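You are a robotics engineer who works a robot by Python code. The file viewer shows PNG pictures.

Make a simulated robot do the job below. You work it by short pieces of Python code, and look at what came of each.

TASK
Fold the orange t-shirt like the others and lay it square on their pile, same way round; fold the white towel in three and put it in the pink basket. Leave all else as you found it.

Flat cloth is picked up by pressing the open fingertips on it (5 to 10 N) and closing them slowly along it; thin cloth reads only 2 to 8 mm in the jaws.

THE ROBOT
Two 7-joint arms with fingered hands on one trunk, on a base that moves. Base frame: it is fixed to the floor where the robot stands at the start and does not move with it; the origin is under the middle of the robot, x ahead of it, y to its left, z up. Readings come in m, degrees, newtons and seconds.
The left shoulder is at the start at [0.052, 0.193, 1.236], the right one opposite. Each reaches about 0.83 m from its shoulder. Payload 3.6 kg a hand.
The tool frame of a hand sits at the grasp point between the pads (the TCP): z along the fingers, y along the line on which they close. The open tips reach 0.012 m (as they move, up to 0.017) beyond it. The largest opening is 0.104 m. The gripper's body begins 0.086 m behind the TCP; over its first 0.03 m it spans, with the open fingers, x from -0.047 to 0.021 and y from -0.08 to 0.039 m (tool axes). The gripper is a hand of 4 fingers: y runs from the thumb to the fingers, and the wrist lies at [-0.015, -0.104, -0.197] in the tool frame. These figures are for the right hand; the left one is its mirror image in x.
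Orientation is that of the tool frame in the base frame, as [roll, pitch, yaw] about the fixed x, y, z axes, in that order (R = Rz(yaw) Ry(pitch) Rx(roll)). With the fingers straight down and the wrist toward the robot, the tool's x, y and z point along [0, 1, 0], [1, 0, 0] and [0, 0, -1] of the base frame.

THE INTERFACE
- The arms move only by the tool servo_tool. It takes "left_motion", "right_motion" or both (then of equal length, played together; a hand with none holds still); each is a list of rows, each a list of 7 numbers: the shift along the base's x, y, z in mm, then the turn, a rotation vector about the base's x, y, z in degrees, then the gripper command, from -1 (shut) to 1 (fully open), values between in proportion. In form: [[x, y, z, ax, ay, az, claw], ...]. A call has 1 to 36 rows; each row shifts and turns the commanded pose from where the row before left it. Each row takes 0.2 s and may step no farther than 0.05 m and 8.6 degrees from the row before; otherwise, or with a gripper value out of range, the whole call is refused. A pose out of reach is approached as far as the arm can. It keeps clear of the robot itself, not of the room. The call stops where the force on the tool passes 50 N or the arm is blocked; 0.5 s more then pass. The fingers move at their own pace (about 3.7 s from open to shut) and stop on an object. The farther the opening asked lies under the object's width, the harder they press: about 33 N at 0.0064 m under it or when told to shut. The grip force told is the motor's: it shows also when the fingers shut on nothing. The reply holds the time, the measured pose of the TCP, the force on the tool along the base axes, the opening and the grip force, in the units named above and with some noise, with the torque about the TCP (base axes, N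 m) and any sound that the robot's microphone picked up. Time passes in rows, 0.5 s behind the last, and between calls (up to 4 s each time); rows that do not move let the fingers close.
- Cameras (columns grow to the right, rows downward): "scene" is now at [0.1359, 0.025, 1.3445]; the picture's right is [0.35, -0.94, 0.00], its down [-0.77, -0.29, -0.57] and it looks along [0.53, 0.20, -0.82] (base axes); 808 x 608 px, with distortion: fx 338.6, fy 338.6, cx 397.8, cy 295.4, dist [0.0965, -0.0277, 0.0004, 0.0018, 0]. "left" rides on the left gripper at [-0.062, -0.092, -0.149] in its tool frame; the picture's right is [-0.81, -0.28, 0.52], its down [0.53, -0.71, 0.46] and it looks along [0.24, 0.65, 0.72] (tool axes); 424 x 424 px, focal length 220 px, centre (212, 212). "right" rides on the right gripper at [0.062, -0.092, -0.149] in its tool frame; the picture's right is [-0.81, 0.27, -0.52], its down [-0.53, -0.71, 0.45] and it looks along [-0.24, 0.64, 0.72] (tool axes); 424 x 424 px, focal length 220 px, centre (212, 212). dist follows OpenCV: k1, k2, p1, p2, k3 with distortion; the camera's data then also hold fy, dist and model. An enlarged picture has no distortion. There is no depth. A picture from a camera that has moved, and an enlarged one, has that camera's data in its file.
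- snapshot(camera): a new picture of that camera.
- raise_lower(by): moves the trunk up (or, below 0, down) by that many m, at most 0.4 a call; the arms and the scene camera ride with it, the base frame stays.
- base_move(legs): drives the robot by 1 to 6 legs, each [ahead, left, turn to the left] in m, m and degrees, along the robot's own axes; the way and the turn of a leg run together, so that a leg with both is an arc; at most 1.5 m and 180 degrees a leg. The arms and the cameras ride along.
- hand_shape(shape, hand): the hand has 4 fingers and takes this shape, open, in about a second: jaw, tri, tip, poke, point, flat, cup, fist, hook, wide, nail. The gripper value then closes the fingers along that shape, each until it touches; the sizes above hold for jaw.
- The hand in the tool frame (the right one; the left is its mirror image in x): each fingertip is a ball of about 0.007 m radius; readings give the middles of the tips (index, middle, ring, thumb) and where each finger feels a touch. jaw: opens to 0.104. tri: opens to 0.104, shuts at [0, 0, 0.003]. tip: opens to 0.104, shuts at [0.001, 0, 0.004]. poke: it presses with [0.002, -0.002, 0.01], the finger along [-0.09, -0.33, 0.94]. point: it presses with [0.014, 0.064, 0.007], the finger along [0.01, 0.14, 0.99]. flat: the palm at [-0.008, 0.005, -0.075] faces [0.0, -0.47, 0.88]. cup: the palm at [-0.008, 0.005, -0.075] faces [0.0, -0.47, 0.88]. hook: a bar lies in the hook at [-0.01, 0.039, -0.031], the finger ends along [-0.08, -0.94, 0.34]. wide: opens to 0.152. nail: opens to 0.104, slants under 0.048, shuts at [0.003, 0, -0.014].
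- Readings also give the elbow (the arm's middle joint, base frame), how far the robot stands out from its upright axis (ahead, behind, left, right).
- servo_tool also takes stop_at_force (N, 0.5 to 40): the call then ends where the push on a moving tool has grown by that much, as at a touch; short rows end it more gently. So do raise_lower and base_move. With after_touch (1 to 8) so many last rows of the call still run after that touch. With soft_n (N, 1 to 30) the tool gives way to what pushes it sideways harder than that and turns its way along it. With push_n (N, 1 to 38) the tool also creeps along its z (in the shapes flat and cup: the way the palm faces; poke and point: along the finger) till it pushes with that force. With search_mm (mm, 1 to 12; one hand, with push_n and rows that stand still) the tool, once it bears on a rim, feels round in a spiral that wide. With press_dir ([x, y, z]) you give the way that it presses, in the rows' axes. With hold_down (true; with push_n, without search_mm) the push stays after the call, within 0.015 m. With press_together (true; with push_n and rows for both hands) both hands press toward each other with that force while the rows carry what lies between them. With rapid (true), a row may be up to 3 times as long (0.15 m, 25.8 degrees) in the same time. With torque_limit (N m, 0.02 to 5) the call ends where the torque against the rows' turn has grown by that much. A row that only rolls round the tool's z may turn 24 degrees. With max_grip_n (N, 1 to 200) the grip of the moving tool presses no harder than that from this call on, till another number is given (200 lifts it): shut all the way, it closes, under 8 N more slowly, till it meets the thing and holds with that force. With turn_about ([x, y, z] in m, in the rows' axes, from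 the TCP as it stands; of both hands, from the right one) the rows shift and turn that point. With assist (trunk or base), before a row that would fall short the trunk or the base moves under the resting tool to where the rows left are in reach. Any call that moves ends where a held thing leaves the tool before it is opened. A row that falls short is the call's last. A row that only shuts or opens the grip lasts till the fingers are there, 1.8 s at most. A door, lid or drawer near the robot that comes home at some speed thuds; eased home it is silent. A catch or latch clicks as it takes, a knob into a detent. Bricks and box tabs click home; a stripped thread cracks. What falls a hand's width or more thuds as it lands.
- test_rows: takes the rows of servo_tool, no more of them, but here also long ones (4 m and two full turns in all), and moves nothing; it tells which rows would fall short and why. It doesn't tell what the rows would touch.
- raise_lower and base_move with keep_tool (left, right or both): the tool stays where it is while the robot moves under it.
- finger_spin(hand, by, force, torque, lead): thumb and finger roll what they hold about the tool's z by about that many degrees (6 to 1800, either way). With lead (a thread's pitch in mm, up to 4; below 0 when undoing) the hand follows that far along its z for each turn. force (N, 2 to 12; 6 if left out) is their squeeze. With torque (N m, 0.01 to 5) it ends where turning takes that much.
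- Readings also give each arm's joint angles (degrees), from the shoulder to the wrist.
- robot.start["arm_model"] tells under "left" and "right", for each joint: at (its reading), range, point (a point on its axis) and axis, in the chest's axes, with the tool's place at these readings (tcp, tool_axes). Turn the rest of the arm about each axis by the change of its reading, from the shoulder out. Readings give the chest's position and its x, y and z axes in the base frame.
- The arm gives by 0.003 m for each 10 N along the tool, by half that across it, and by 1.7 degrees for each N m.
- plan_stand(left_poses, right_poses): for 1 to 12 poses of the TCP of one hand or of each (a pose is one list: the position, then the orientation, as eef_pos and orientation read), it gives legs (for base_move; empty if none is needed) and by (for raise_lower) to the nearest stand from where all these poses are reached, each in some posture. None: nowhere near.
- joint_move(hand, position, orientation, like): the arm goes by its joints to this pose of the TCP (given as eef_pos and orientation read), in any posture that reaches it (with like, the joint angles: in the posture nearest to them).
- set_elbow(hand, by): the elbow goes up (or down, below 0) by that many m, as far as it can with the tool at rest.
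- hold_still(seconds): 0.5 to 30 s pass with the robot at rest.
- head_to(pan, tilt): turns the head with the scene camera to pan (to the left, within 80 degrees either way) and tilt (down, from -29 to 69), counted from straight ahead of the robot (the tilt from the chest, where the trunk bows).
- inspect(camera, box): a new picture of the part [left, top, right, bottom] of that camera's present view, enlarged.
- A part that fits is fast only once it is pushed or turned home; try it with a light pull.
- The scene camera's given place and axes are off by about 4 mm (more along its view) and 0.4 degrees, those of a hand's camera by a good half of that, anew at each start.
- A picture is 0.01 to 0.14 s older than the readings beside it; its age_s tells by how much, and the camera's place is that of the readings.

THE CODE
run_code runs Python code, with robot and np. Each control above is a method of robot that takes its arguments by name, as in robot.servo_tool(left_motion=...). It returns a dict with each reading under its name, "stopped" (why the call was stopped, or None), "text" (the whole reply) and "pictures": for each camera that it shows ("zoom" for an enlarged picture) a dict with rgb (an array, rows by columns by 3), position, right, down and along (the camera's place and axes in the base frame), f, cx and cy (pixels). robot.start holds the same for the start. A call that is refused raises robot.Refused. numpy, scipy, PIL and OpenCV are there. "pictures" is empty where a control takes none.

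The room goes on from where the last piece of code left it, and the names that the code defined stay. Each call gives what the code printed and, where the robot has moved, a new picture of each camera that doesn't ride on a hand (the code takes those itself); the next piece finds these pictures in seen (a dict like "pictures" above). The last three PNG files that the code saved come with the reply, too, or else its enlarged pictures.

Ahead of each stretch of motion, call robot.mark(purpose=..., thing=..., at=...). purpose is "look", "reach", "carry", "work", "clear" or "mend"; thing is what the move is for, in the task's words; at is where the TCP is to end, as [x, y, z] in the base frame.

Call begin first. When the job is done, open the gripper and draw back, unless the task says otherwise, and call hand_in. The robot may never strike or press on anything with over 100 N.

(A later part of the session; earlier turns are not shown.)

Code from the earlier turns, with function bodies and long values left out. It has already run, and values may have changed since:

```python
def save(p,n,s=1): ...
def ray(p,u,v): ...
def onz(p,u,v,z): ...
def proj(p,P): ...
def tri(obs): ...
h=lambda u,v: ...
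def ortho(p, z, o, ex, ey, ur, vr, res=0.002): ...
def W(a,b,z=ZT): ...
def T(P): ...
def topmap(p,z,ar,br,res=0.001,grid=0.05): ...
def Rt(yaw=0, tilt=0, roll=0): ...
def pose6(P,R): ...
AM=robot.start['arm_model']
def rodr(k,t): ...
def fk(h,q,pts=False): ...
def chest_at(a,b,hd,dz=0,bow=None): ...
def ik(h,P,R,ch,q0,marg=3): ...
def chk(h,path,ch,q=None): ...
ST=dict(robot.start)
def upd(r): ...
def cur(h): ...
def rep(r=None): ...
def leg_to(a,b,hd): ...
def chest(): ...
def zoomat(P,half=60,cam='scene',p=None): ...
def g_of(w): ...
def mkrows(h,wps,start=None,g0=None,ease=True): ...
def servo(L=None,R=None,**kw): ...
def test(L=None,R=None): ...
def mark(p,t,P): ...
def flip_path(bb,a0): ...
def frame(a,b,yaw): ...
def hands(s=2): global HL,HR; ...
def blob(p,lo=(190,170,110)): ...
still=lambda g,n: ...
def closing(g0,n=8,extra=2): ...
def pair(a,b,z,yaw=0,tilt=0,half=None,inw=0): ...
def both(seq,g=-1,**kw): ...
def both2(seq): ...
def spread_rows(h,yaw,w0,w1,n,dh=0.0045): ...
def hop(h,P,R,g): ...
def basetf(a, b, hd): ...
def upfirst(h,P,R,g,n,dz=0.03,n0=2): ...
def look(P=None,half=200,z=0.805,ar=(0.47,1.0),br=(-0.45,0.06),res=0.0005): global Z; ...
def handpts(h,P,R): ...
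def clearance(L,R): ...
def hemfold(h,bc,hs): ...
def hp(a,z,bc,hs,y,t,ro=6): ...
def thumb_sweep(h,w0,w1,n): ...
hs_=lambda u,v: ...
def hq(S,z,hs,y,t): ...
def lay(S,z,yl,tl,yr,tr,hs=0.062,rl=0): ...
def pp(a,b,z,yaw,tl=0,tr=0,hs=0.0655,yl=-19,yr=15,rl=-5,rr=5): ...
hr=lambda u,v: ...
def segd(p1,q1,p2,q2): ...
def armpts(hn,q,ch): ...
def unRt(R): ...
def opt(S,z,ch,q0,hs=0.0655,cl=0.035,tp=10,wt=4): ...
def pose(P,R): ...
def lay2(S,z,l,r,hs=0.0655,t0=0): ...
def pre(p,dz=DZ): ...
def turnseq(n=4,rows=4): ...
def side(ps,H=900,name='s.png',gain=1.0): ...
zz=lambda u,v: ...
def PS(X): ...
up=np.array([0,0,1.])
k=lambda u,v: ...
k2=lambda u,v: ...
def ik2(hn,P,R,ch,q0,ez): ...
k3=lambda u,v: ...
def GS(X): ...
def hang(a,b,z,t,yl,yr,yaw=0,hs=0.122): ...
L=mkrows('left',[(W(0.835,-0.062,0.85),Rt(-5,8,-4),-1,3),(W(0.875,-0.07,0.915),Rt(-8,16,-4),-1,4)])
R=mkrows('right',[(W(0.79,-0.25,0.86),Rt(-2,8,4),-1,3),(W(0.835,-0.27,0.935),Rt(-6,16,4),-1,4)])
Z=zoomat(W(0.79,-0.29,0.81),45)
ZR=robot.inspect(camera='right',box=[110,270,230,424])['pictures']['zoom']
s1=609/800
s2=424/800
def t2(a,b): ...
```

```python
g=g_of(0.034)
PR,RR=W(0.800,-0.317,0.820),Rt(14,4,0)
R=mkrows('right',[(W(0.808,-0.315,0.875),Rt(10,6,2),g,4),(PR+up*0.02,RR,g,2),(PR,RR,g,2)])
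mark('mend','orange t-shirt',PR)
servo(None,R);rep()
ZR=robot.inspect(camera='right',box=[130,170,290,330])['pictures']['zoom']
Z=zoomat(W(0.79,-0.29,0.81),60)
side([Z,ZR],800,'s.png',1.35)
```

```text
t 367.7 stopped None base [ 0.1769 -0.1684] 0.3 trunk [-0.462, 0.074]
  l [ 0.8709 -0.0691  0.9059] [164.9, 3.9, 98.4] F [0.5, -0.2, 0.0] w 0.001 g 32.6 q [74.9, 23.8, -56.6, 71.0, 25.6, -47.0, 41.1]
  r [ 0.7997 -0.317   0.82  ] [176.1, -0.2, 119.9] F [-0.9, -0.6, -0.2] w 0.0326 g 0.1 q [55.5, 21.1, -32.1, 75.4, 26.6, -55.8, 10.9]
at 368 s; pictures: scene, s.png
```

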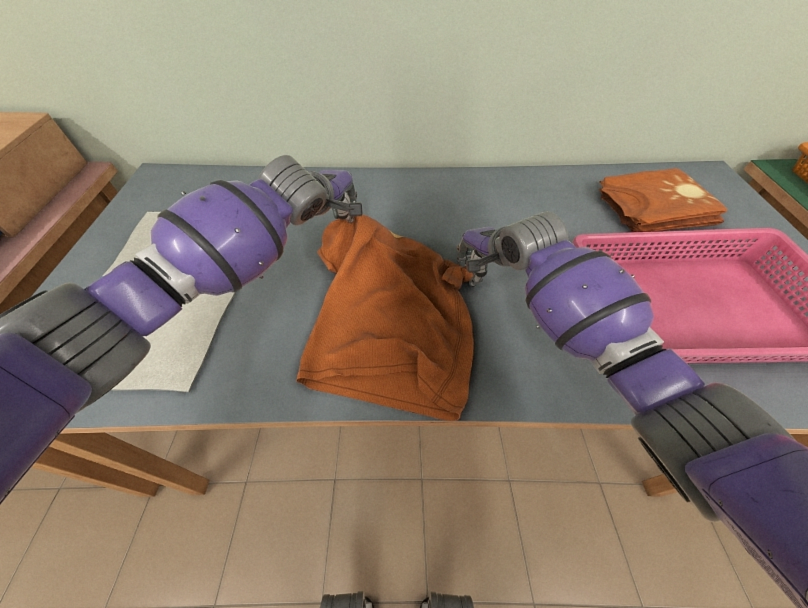

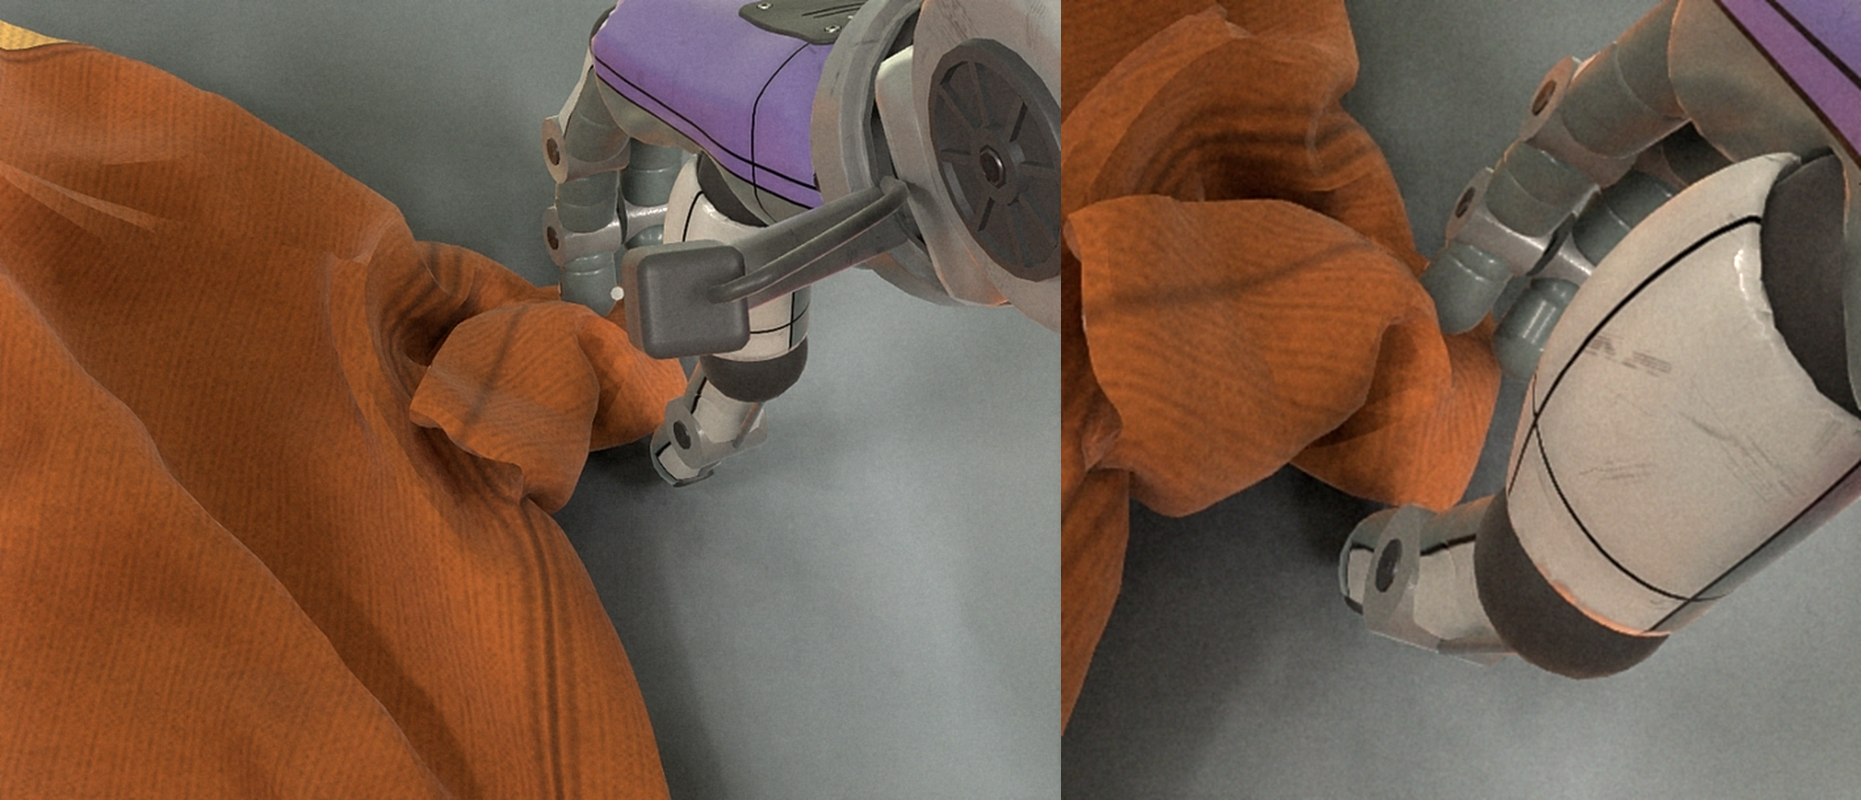

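```python
servo(None,still(g,4)+closing(g,7,1),push_n=6);rep()
if ST['right_width']>0.002:
    L=mkrows('left',[(W(0.85,-0.04,0.985),Rt(-8,22,-4),-1,7)])
    R=mkrows('right',[(W(0.80,-0.32,0.85),Rt(12,8,0),-1,2),(W(0.80,-0.32,0.955),Rt(5,22,2),-1,5)])
    servo(L,R);rep()
hands()
Z=zoomat(W(0.8,-0.165,0.87),140);side([Z],800,'s.png',1.25)
```

```text
t 371.8 stopped None base [ 0.1769 -0.1684] 0.3 trunk [-0.462, 0.074]
  l [ 0.8705 -0.0692  0.9061] [164.9, 3.9, 98.3] F [0.4, -0.1, -0.2] w 0.001 g 33.4 q [74.8, 23.8, -56.6, 70.9, 25.6, -47.0, 41.1]
  r [ 0.8018 -0.317   0.8128] [175.5, -0.3, 119.8] F [-0.4, -1.7, 7.7] w 0.0062 g 33.0 q [55.3, 20.6, -32.1, 73.7, 26.4, -53.8, 10.4]
t 373.8 stopped None base [ 0.1769 -0.1684] 0.3 trunk [-0.462, 0.074]
  l [ 0.8506 -0.0395  0.9848] [157.9, 3.8, 98.0] F [0.4, -0.4, -0.4] w 0.0008 g 32.8 q [73.3, 33.7, -51.6, 89.6, 24.1, -52.7, 44.0]
  r [ 0.7988 -0.32    0.951 ] [158.3, -2.0, 110.9] F [-1.0, -0.3, -1.2] w 0.0028 g 32.9 q [49.2, 23.4, -23.9, 101.8, 11.7, -61.9, 26.4]
at 374 s; pictures: scene, hands.png, s.png
```

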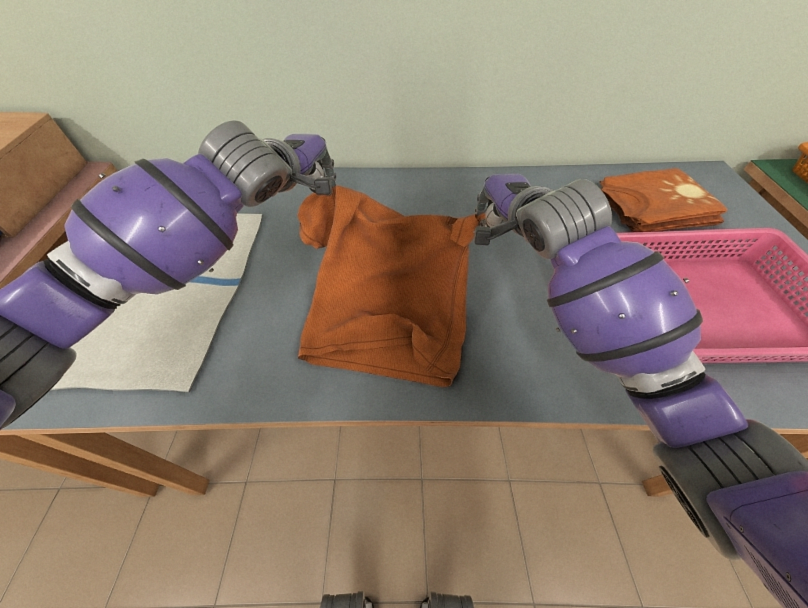

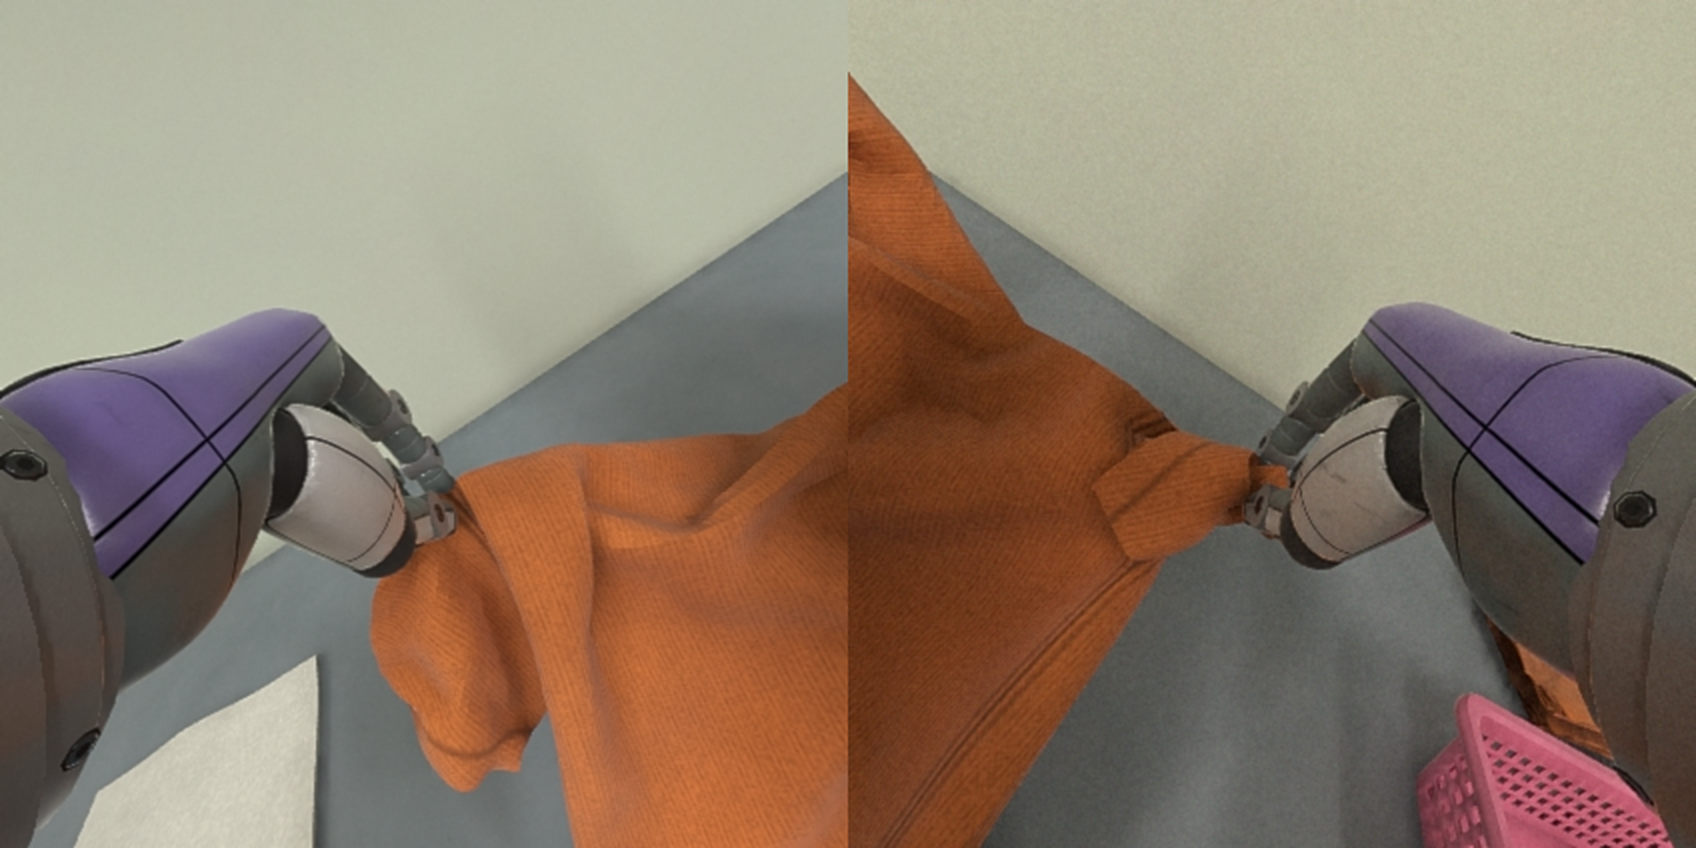

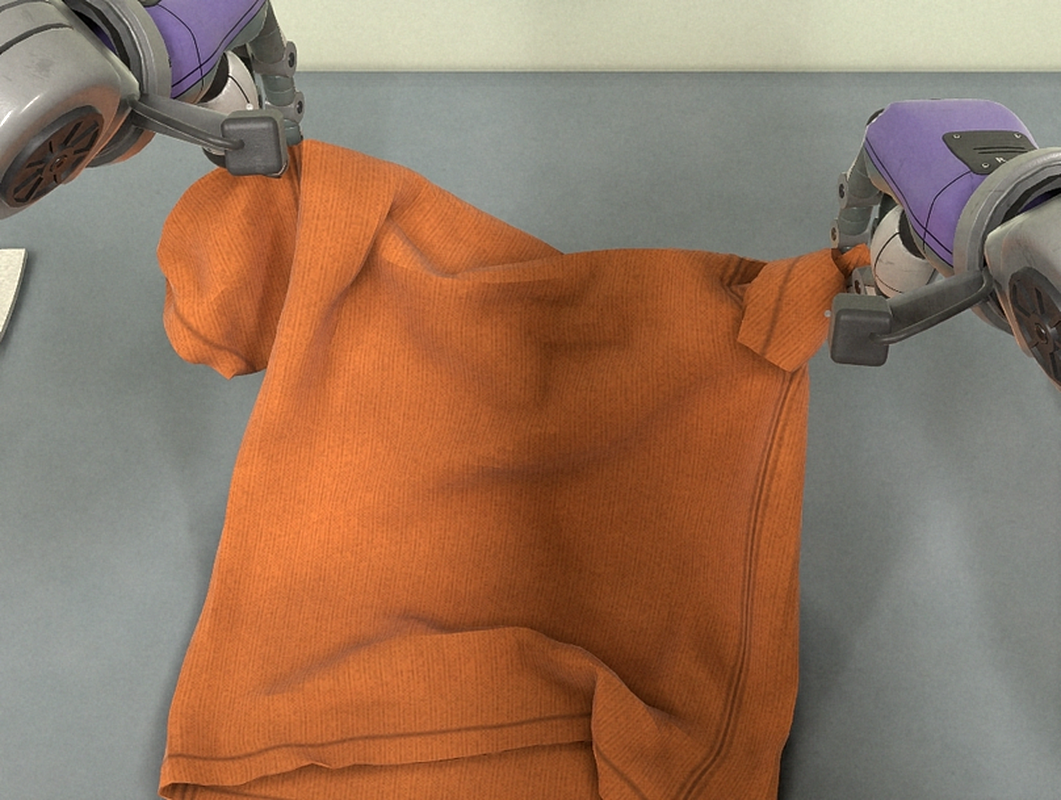

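```python
L=mkrows('left',[(W(0.78,-0.025,1.11),Rt(-10,42,-2),-1,5),(W(0.70,-0.02,1.235),Rt(-12,58,0),-1,5)])
R=mkrows('right',[(W(0.76,-0.315,1.065),Rt(8,42,2),-1,5),(W(0.70,-0.315,1.19),Rt(12,58,2),-1,5)])
test(L,R)
```

```text
every row is in reach
left fingertips at the last pose, as now bent (base frame): [[0.688, 0.167, 1.241], [0.684, 0.185, 1.239], [0.677, 0.199, 1.237], [0.677, 0.17, 1.231]]
right fingertips at the last pose, as now bent (base frame): [[0.766, -0.101, 1.198], [0.771, -0.119, 1.194], [0.774, -0.134, 1.192], [0.759, -0.11, 1.189]]
at 374 s; pictures: scene
```

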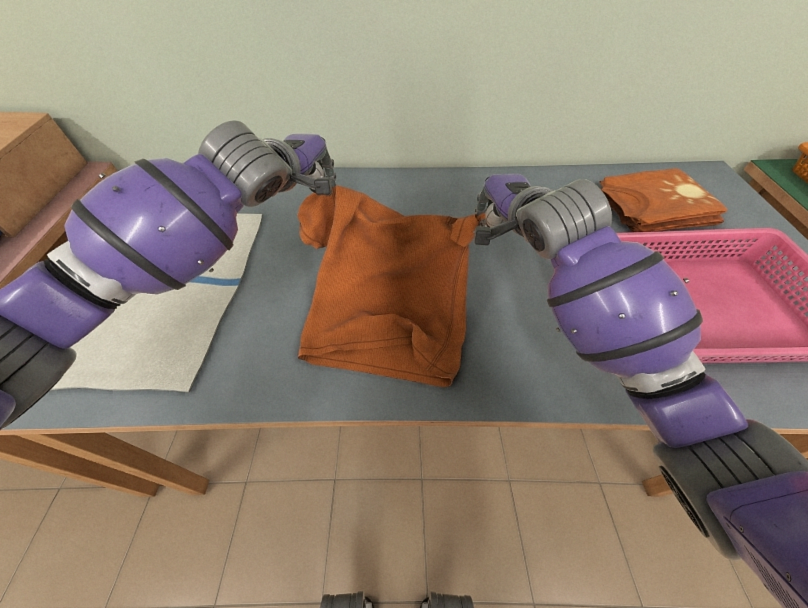

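```python
mark('mend','orange t-shirt',W(0.70,-0.315,1.19))
servo(L,R);rep()
hands()
Z=zoomat(W(0.7,-0.165,1.03),200);side([Z],900,'s.png',1.25)
```

```text
t 376.7 stopped None base [ 0.1769 -0.1684] 0.3 trunk [-0.462, 0.074]
  l [ 0.6995 -0.0199  1.235 ] [122.2, -0.1, 94.0] F [0.5, -0.3, -0.3] w 0.0002 g 33.0 q [66.4, 56.6, -34.0, 141.2, 7.1, -61.3, 61.0]
  r [ 0.6999 -0.3148  1.1902] [122.4, -1.6, 117.8] F [-1.6, -0.8, -3.3] w 0.0026 g 33.0 q [42.3, 31.4, -11.7, 141.0, 7.8, -58.3, 31.8]
at 379 s; pictures: scene, hands.png, s.png
```

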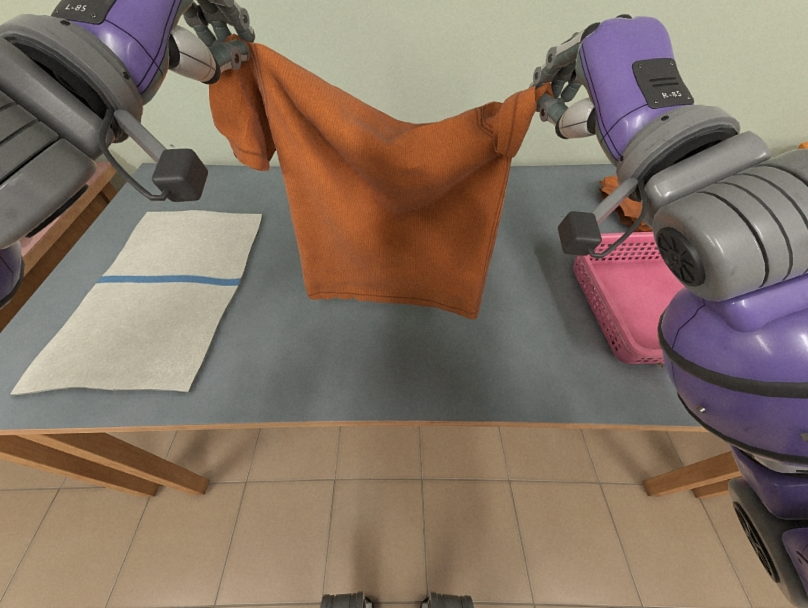

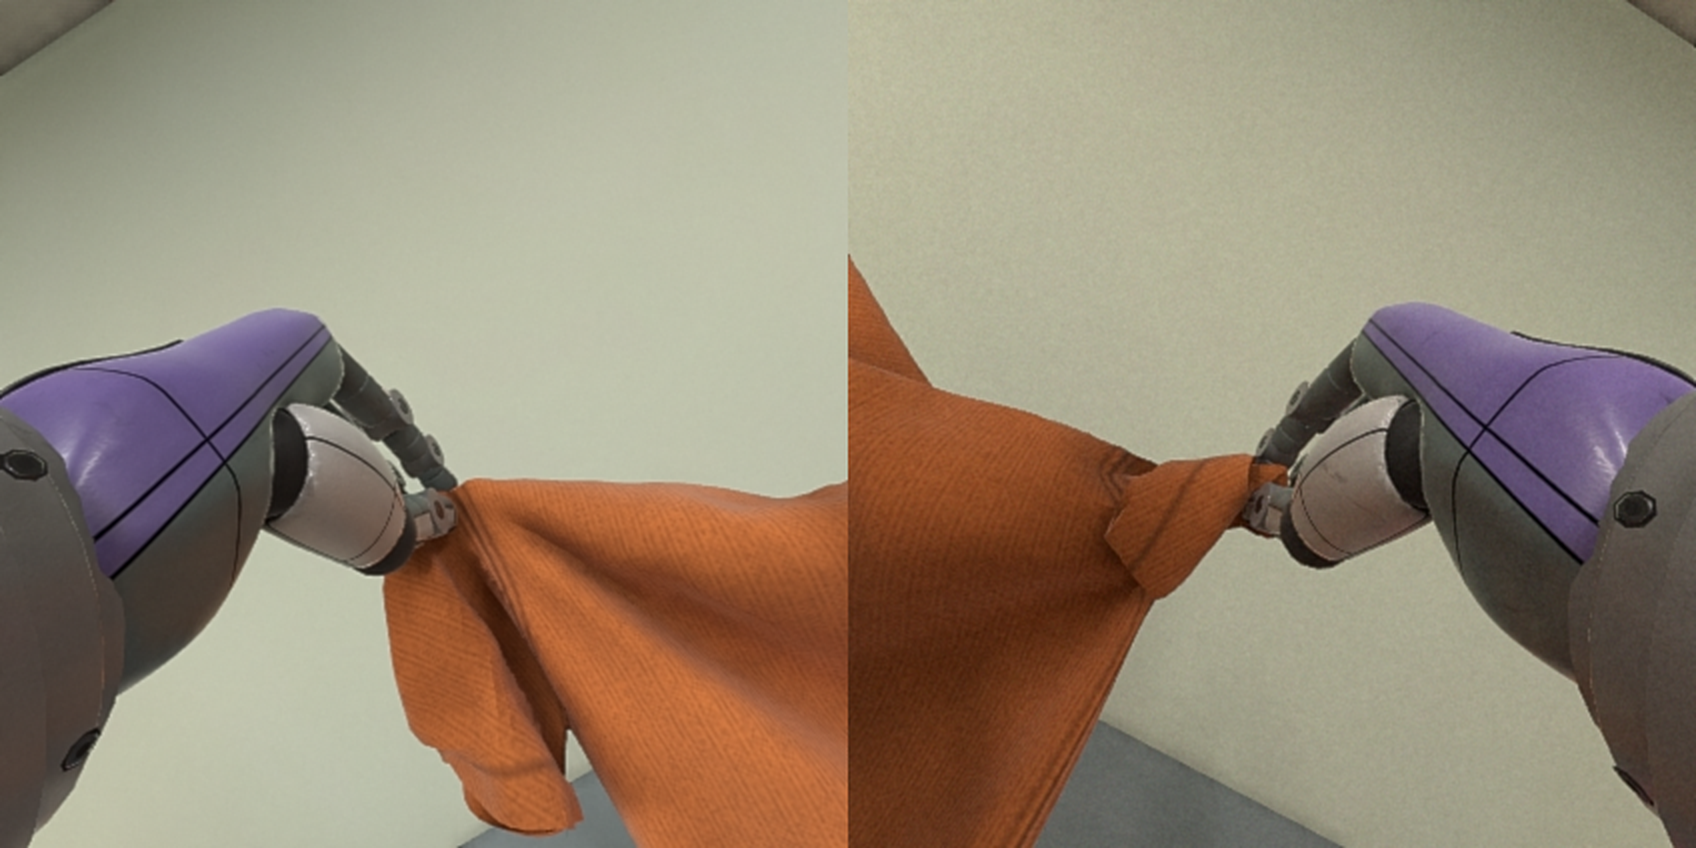

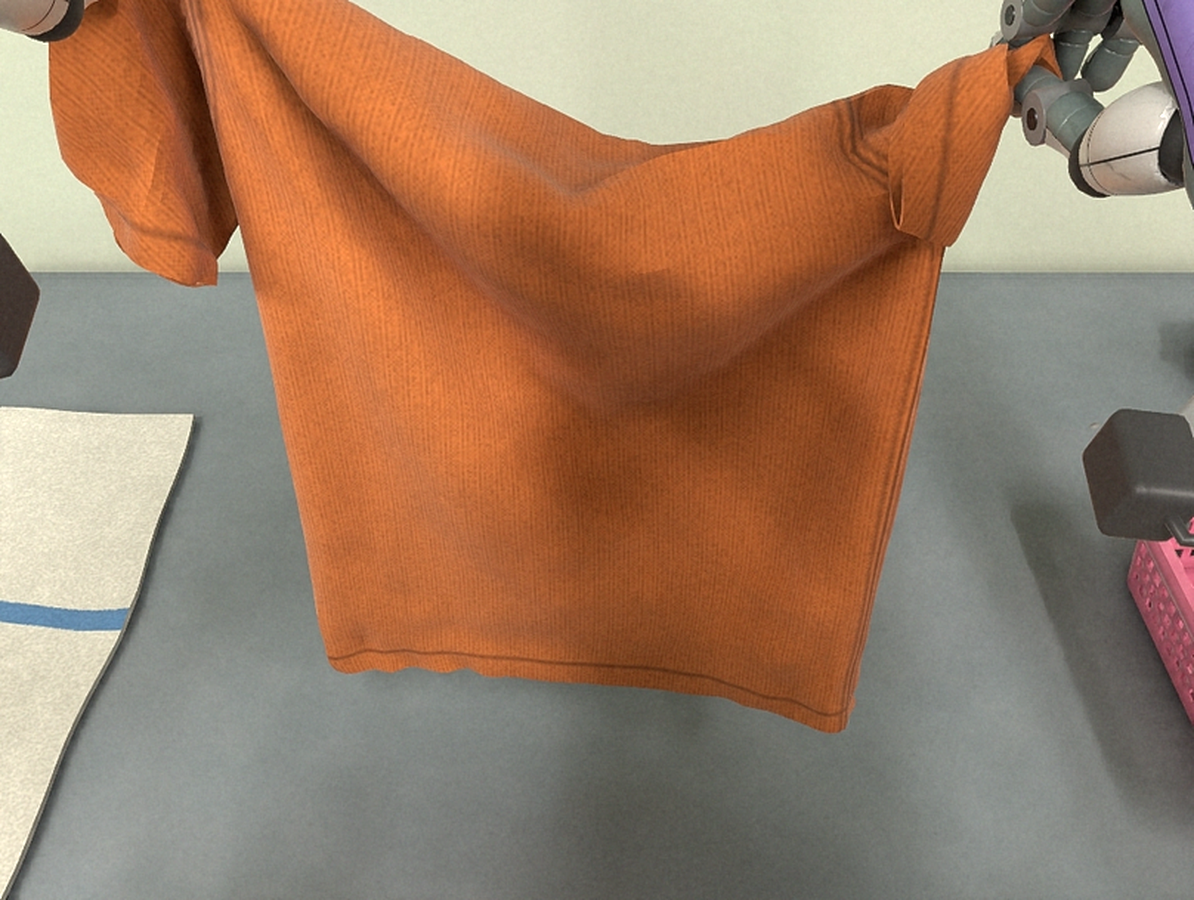

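```python
ch=chest_at(0.165,-0.168,0)
qL=ST['left_joint angles'];qR=ST['right_joint angles']
pl=[(W(0.62,-0.01,0.97),Rt(-10,28,-2)),(W(0.57,-0.01,0.87),Rt(-10,28,-2)),(W(0.52,-0.01,0.822),Rt(-10,25,-2)),(W(0.83,-0.01,0.822),Rt(-5,25,-2))]
pr=[(W(0.60,-0.325,0.95),Rt(10,28,2)),(W(0.55,-0.325,0.86),Rt(10,28,2)),(W(0.50,-0.325,0.822),Rt(10,25,2)),(W(0.80,-0.325,0.822),Rt(5,25,2))]
chk('left',pl,ch,[73,33,-51,89,24,-52,44]);chk('right',pr,ch,[49,23,-24,101,12,-62,26])
print(AM['left']['range'])
```

```text
l [ 0.62 -0.01  0.97] err 0 0.0 [ 40.  61. -46. 139.  -2. -59.  68.] elb [0.29 0.29 1.08] wr [0.44 0.04 1.09]
l [ 0.57 -0.01  0.87] err 0 0.0 [ 22.  59. -49. 132. -29. -51.  81.] elb [0.24 0.28 1.05] wr [0.39 0.04 0.99]
l [ 0.52  -0.01   0.822] err 0 0.0 [ 14.  58. -52. 129. -39. -50.  87.] elb [0.21 0.28 1.05] wr [0.35 0.04 0.96]
l [ 0.83  -0.01   0.822] err 0 0.0 [ 63.  31. -61.  72.  -4. -31.  68.] elb [0.41 0.16 1.04] wr [0.65 0.03 0.96]
r [ 0.6   -0.325  0.95 ] err 0 0.0 [ 11.  32. -13. 140.   4. -57.  29.] elb [ 0.19 -0.52  0.97] wr [ 0.42 -0.38  1.07]
r [ 0.55  -0.325  0.86 ] err 0 0.0 [ -7.  27. -12. 132.  -7. -36.  29.] elb [ 0.11 -0.5   0.98] wr [ 0.37 -0.38  0.98]
r [ 0.5   -0.325  0.822] err 0 0.0 [-17.  24. -11. 131. -12. -29.  29.] elb [ 0.06 -0.48  0.99] wr [ 0.33 -0.38  0.96]
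r [ 0.8   -0.325  0.822] err 0 0.0 [ 41.  15. -20.  81.   4. -34.  21.] elb [ 0.34 -0.43  0.96] wr [ 0.62 -0.36  0.96]
[[-66.0, 170.0], [-23.0, 147.0], [-147.0, 147.0], [2.0, 144.0], [-164.0, 164.0], [-115.0, 115.0], [-172.0, 172.0]]
at 379 s; pictures: none, as the robot has not moved
```

```python
mark('mend','orange t-shirt',W(0.62,-0.325,0.955))
upd(robot.base_move(legs=[leg_to(-0.05,-0.168,0)]));rep()
L=mkrows('left',[(W(0.45,-0.012,1.12),Rt(-11,48,0),-1,4),(W(0.42,-0.01,0.995),Rt(-10,34,-2),-1,4)])
R=mkrows('right',[(W(0.445,-0.32,1.08),Rt(11,48,2),-1,4),(W(0.41,-0.323,0.96),Rt(10,34,2),-1,4)])
servo(L,R);rep()
if not ST['stopped']:
    upd(robot.base_move(legs=[leg_to(0.165,-0.168,0)]));rep()
hands()
Z=zoomat(W(0.58,-0.165,0.88),200);side([Z],900,'s.png',1.25)
```

```text
t 381.2 stopped None base [-0.0466 -0.1672] -0.2 trunk [-0.462, 0.074]
  l [ 0.4737 -0.0218  1.2351] [122.2, -0.1, 93.6] F [0.4, -0.6, -0.4] w 0.0002 g 32.9 q [66.4, 56.6, -34.0, 141.1, 7.1, -61.3, 61.0]
  r [ 0.4726 -0.3168  1.19  ] [122.4, -1.6, 117.6] F [-1.7, -0.6, -3.3] w 0.0026 g 33.3 q [42.2, 31.4, -11.7, 140.9, 7.8, -58.2, 31.8]
t 383.7 stopped None base [-0.047  -0.1672] -0.2 trunk [-0.462, 0.074]
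  l [ 0.4199 -0.0103  0.9944] [146.1, 2.2, 96.0] F [0.4, -0.5, -0.2] w 0.0 g 32.8 q [38.6, 60.8, -42.9, 139.6, -7.1, -57.7, 70.2]
  r [ 0.41   -0.3229  0.9596] [146.2, -2.0, 115.9] F [-1.0, -0.5, -1.7] w 0.0026 g 32.7 q [12.7, 31.8, -13.8, 136.8, 0.8, -50.2, 31.1]
t 386.0 stopped None base [ 0.1618 -0.1681] 0.3 trunk [-0.463, 0.073]
  l [ 0.6319 -0.0096  0.9945] [146.1, 2.2, 96.2] F [0.6, -0.6, -0.3] w 0.0 g 32.5 q [38.7, 60.8, -42.9, 139.6, -7.0, -57.8, 70.2]
  r [ 0.623  -0.3223  0.9598] [146.2, -2.0, 116.1] F [-1.2, -0.5, -1.9] w 0.0026 g 33.0 q [12.7, 31.9, -13.8, 136.8, 0.8, -50.2, 31.1]
at 389 s; pictures: scene, hands.png, s.png
```

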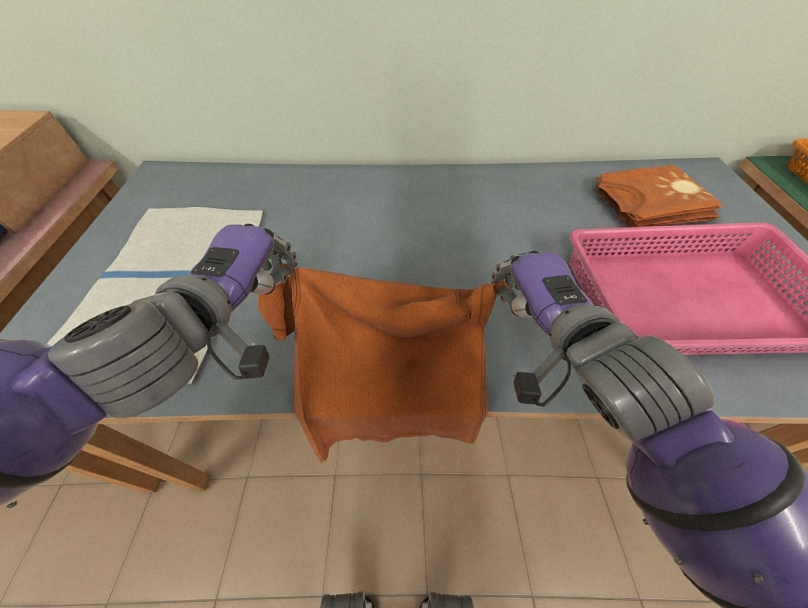

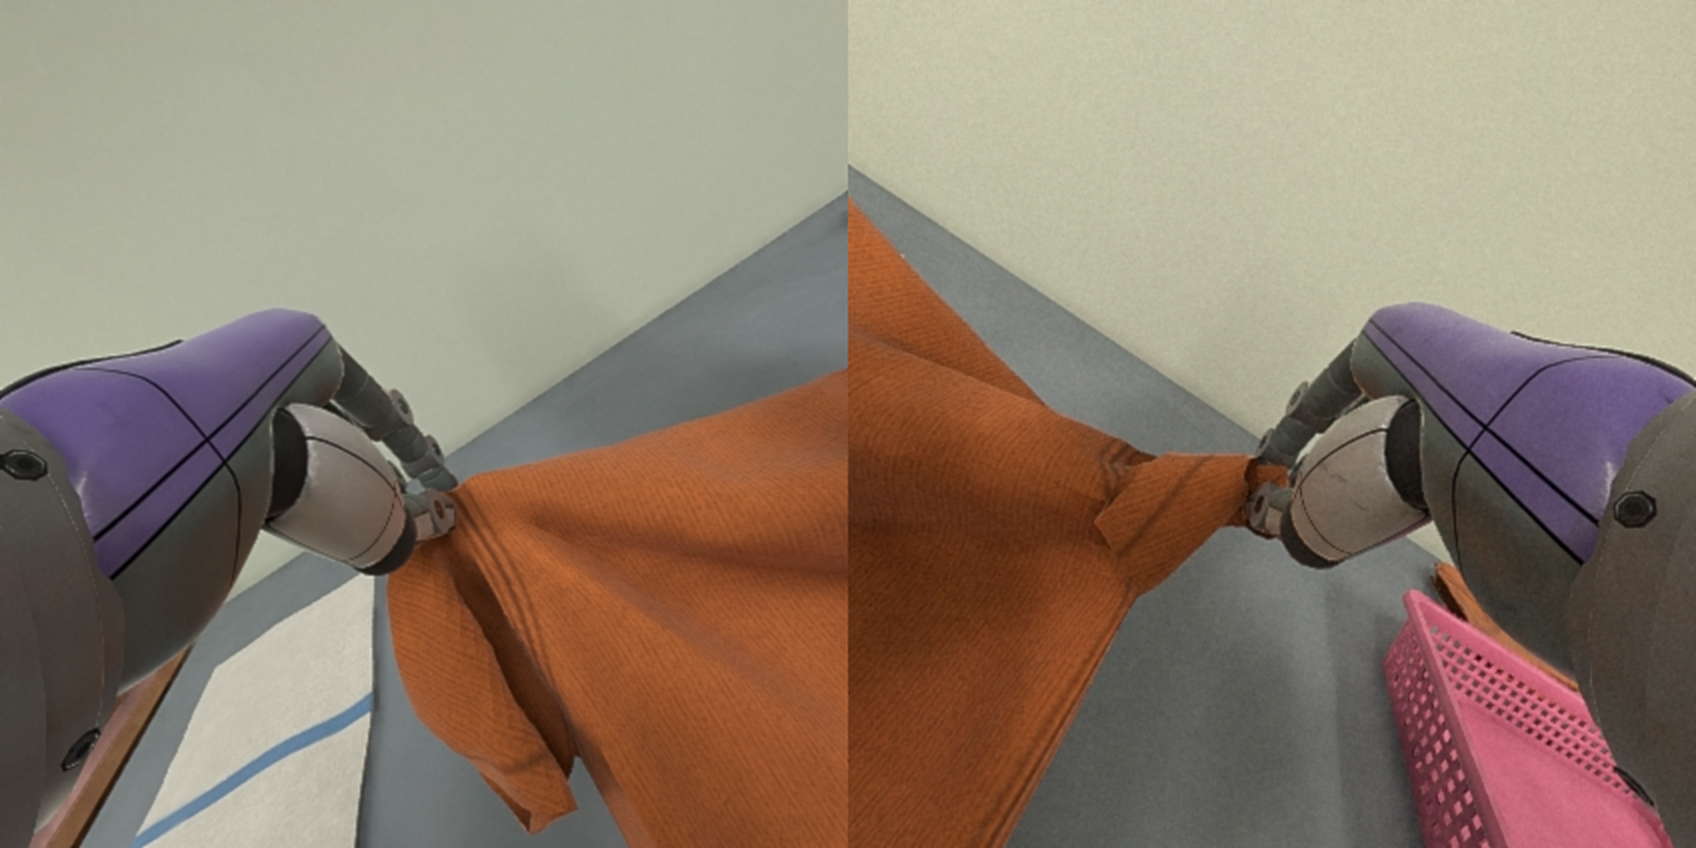

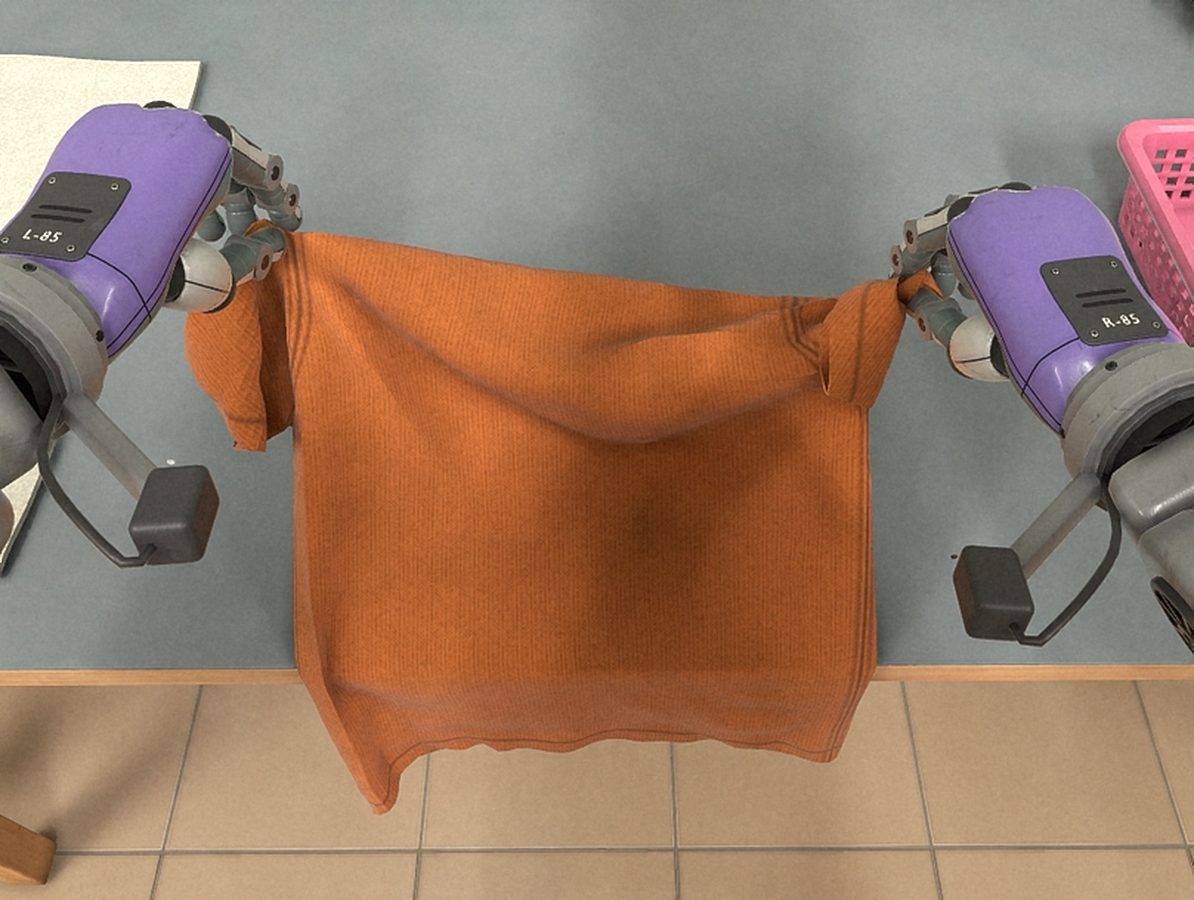

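```python
L=mkrows('left',[(W(0.645,-0.01,0.945),Rt(-10,34,-2),-1,2),(W(0.585,-0.01,0.885),Rt(-10,34,-2),-1,2),(W(0.525,-0.01,0.828),Rt(-10,32,-2),-1,3)])
R=mkrows('right',[(W(0.635,-0.323,0.925),Rt(10,34,2),-1,2),(W(0.572,-0.323,0.875),Rt(10,34,2),-1,2),(W(0.505,-0.323,0.828),Rt(10,32,2),-1,3)])
mark('mend','orange t-shirt',W(0.505,-0.323,0.828))
servo(L,R);rep()
hands()
Z=zoomat(W(0.55,-0.165,0.82),200);side([Z],900,'s.png',1.25)
```

```text
TOO BIG left 51.25700529721055 0.784313725490197
TOO BIG right 50.20291833241682 0.7843137254901955
Traceback (most recent call last):
  File "code155", line 4, in <module>
    servo(L,R);rep()
    ~~~~~^^^^^
  File "code11", line 38, in servo
    r=upd(robot.servo_tool(**a,**kw))
          ~~~~~~~~~~~~~~~~^^^^^^^^^^
Refused: row 4 steps farther than a row can; nothing moved
at 389 s; pictures: scene
```

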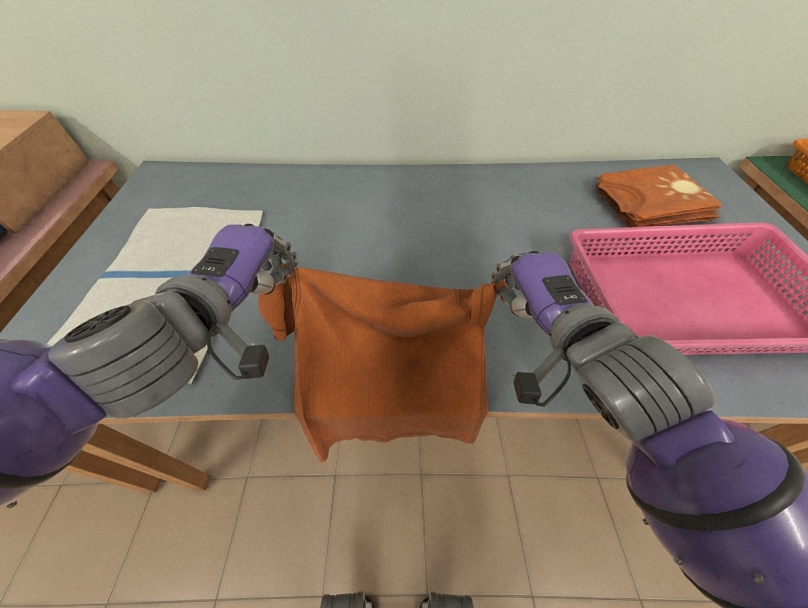

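```python
L=mkrows('left',[(W(0.645,-0.01,0.945),Rt(-10,34,-2),-1,2),(W(0.595,-0.01,0.89),Rt(-10,34,-2),-1,2),(W(0.525,-0.01,0.828),Rt(-10,32,-2),-1,3)])
R=mkrows('right',[(W(0.635,-0.323,0.925),Rt(10,34,2),-1,2),(W(0.58,-0.323,0.878),Rt(10,34,2),-1,2),(W(0.505,-0.323,0.828),Rt(10,32,2),-1,3)])
servo(L,R);rep()
hands()
Z=zoomat(W(0.55,-0.165,0.82),200);side([Z],900,'s.png',1.25)
```

```text
t 390.9 stopped None base [ 0.1622 -0.168 ] 0.3 trunk [-0.463, 0.073]
  l [ 0.5244 -0.0104  0.8281] [148.0, 2.2, 95.8] F [0.5, -0.6, 0.1] w 0.0 g 33.5 q [6.5, 54.8, -45.5, 127.1, -52.9, -45.3, 93.1]
  r [ 0.505  -0.3233  0.8283] [147.9, -1.9, 115.9] F [-1.1, -1.0, -1.0] w 0.0026 g 33.4 q [-18.7, 20.5, -9.1, 128.7, -17.8, -18.2, 31.2]
at 392 s; pictures: scene, hands.png, s.png
```

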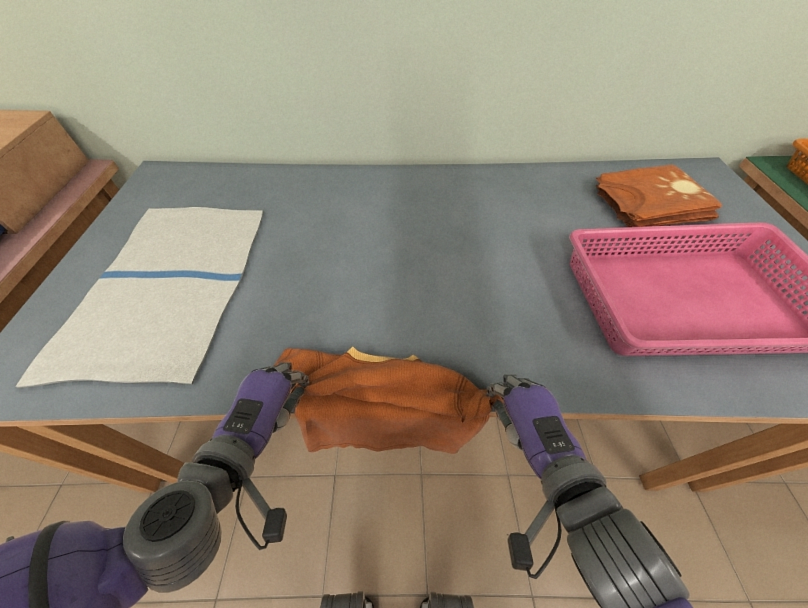

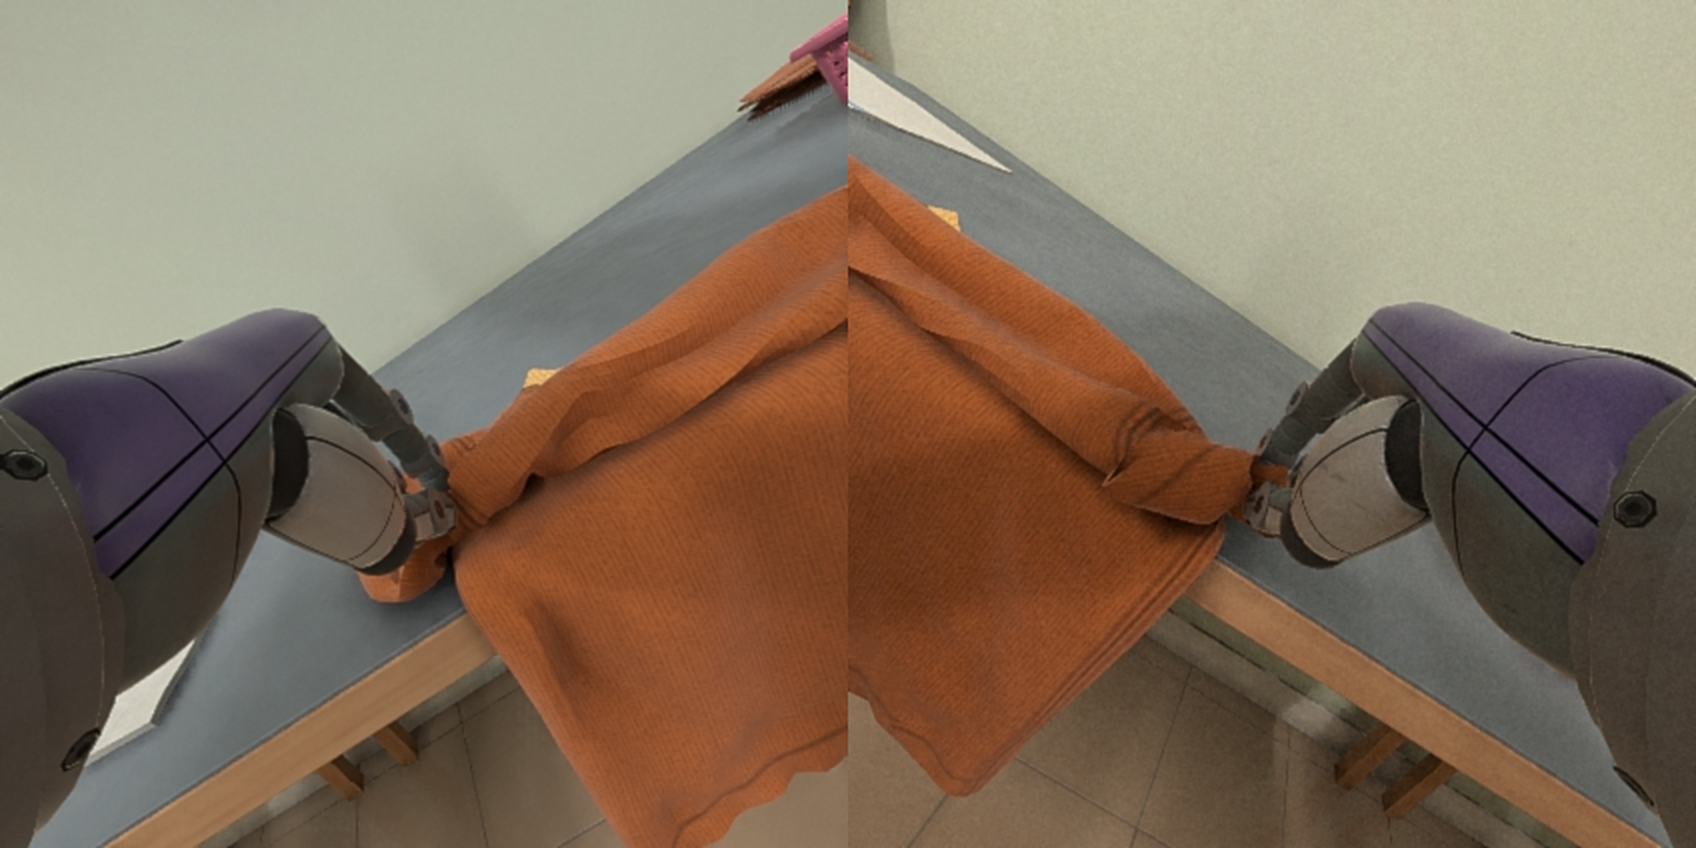

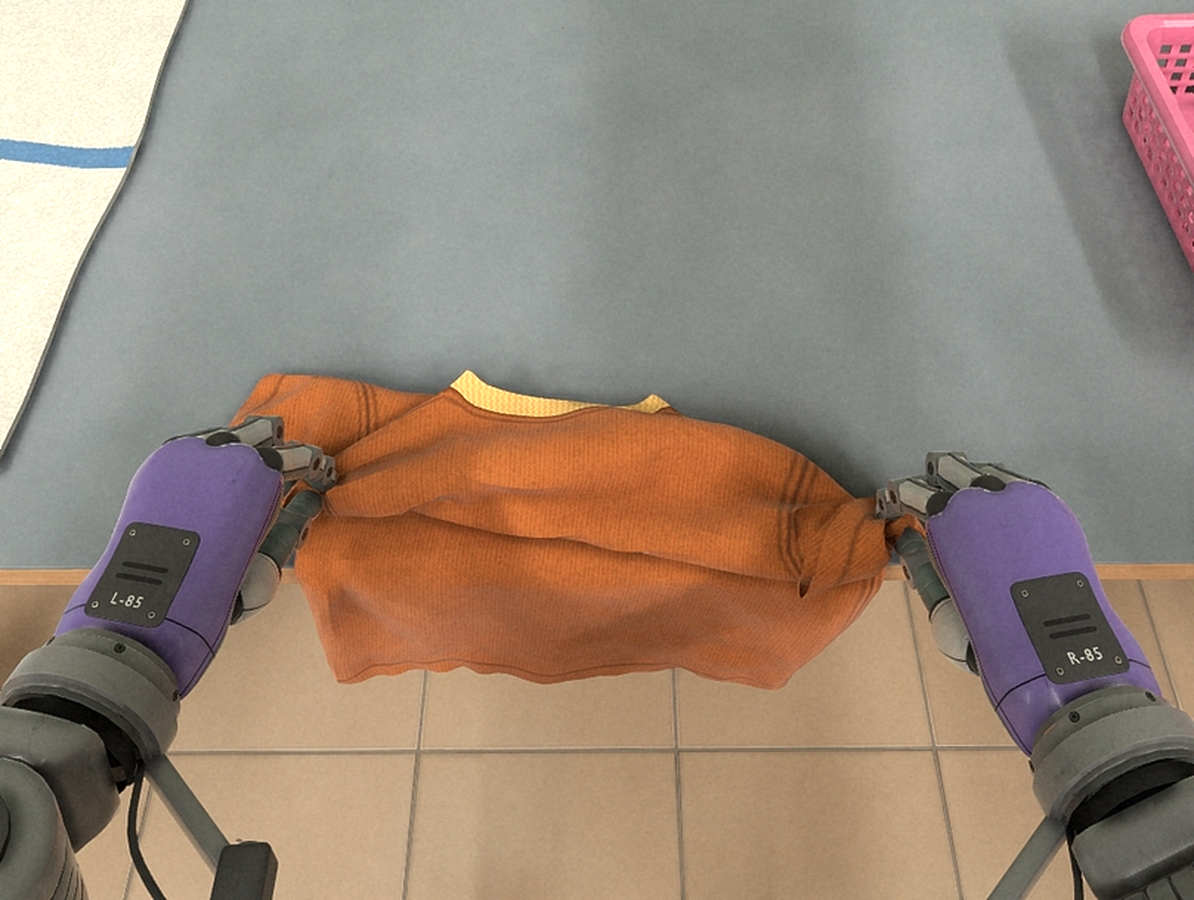

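```python
s=609/900
for n,(u,v) in dict(cl=(470,372),cr=(657,395),al=(365,385),ar=(795,455),sl=(270,377)).items(): print(n,T(onz(Z,u*s,v*s,0.808)))
L=mkrows('left',[(W(0.57,-0.009,0.822),Rt(-10,30,-2),-1,3),(W(0.70,-0.008,0.822),Rt(-8,26,-2),-1,6)])
R=mkrows('right',[(W(0.55,-0.324,0.822),Rt(10,30,2),-1,3),(W(0.675,-0.325,0.822),Rt(8,26,2),-1,6)])
mark('mend','orange t-shirt',W(0.80,-0.325,0.822))
servo(L,R);rep()
Z=zoomat(W(0.62,-0.165,0.82),200);side([Z],900,'s.png',1.25)
```

```text
cl [ 0.6115 -0.0884  0.808 ]
cr [ 0.5964 -0.1977  0.808 ]
al [ 0.603 -0.028  0.808]
ar [ 0.5591 -0.2733  0.808 ]
sl [0.6082 0.0283 0.808 ]
t 394.8 stopped None base [ 0.1623 -0.168 ] 0.3 trunk [-0.463, 0.073]
  l [ 0.6992 -0.0068  0.8219] [153.8, 2.1, 97.7] F [0.2, -0.5, 0.3] w 0.0 g 33.0 q [40.5, 44.4, -51.1, 103.6, -14.7, -39.1, 70.9]
  r [ 0.6744 -0.325   0.8225] [154.2, -2.2, 113.9] F [-1.2, -0.3, -1.0] w 0.0026 g 32.3 q [19.6, 25.2, -20.2, 108.3, -1.6, -37.2, 30.1]
at 395 s; pictures: scene, s.png
```

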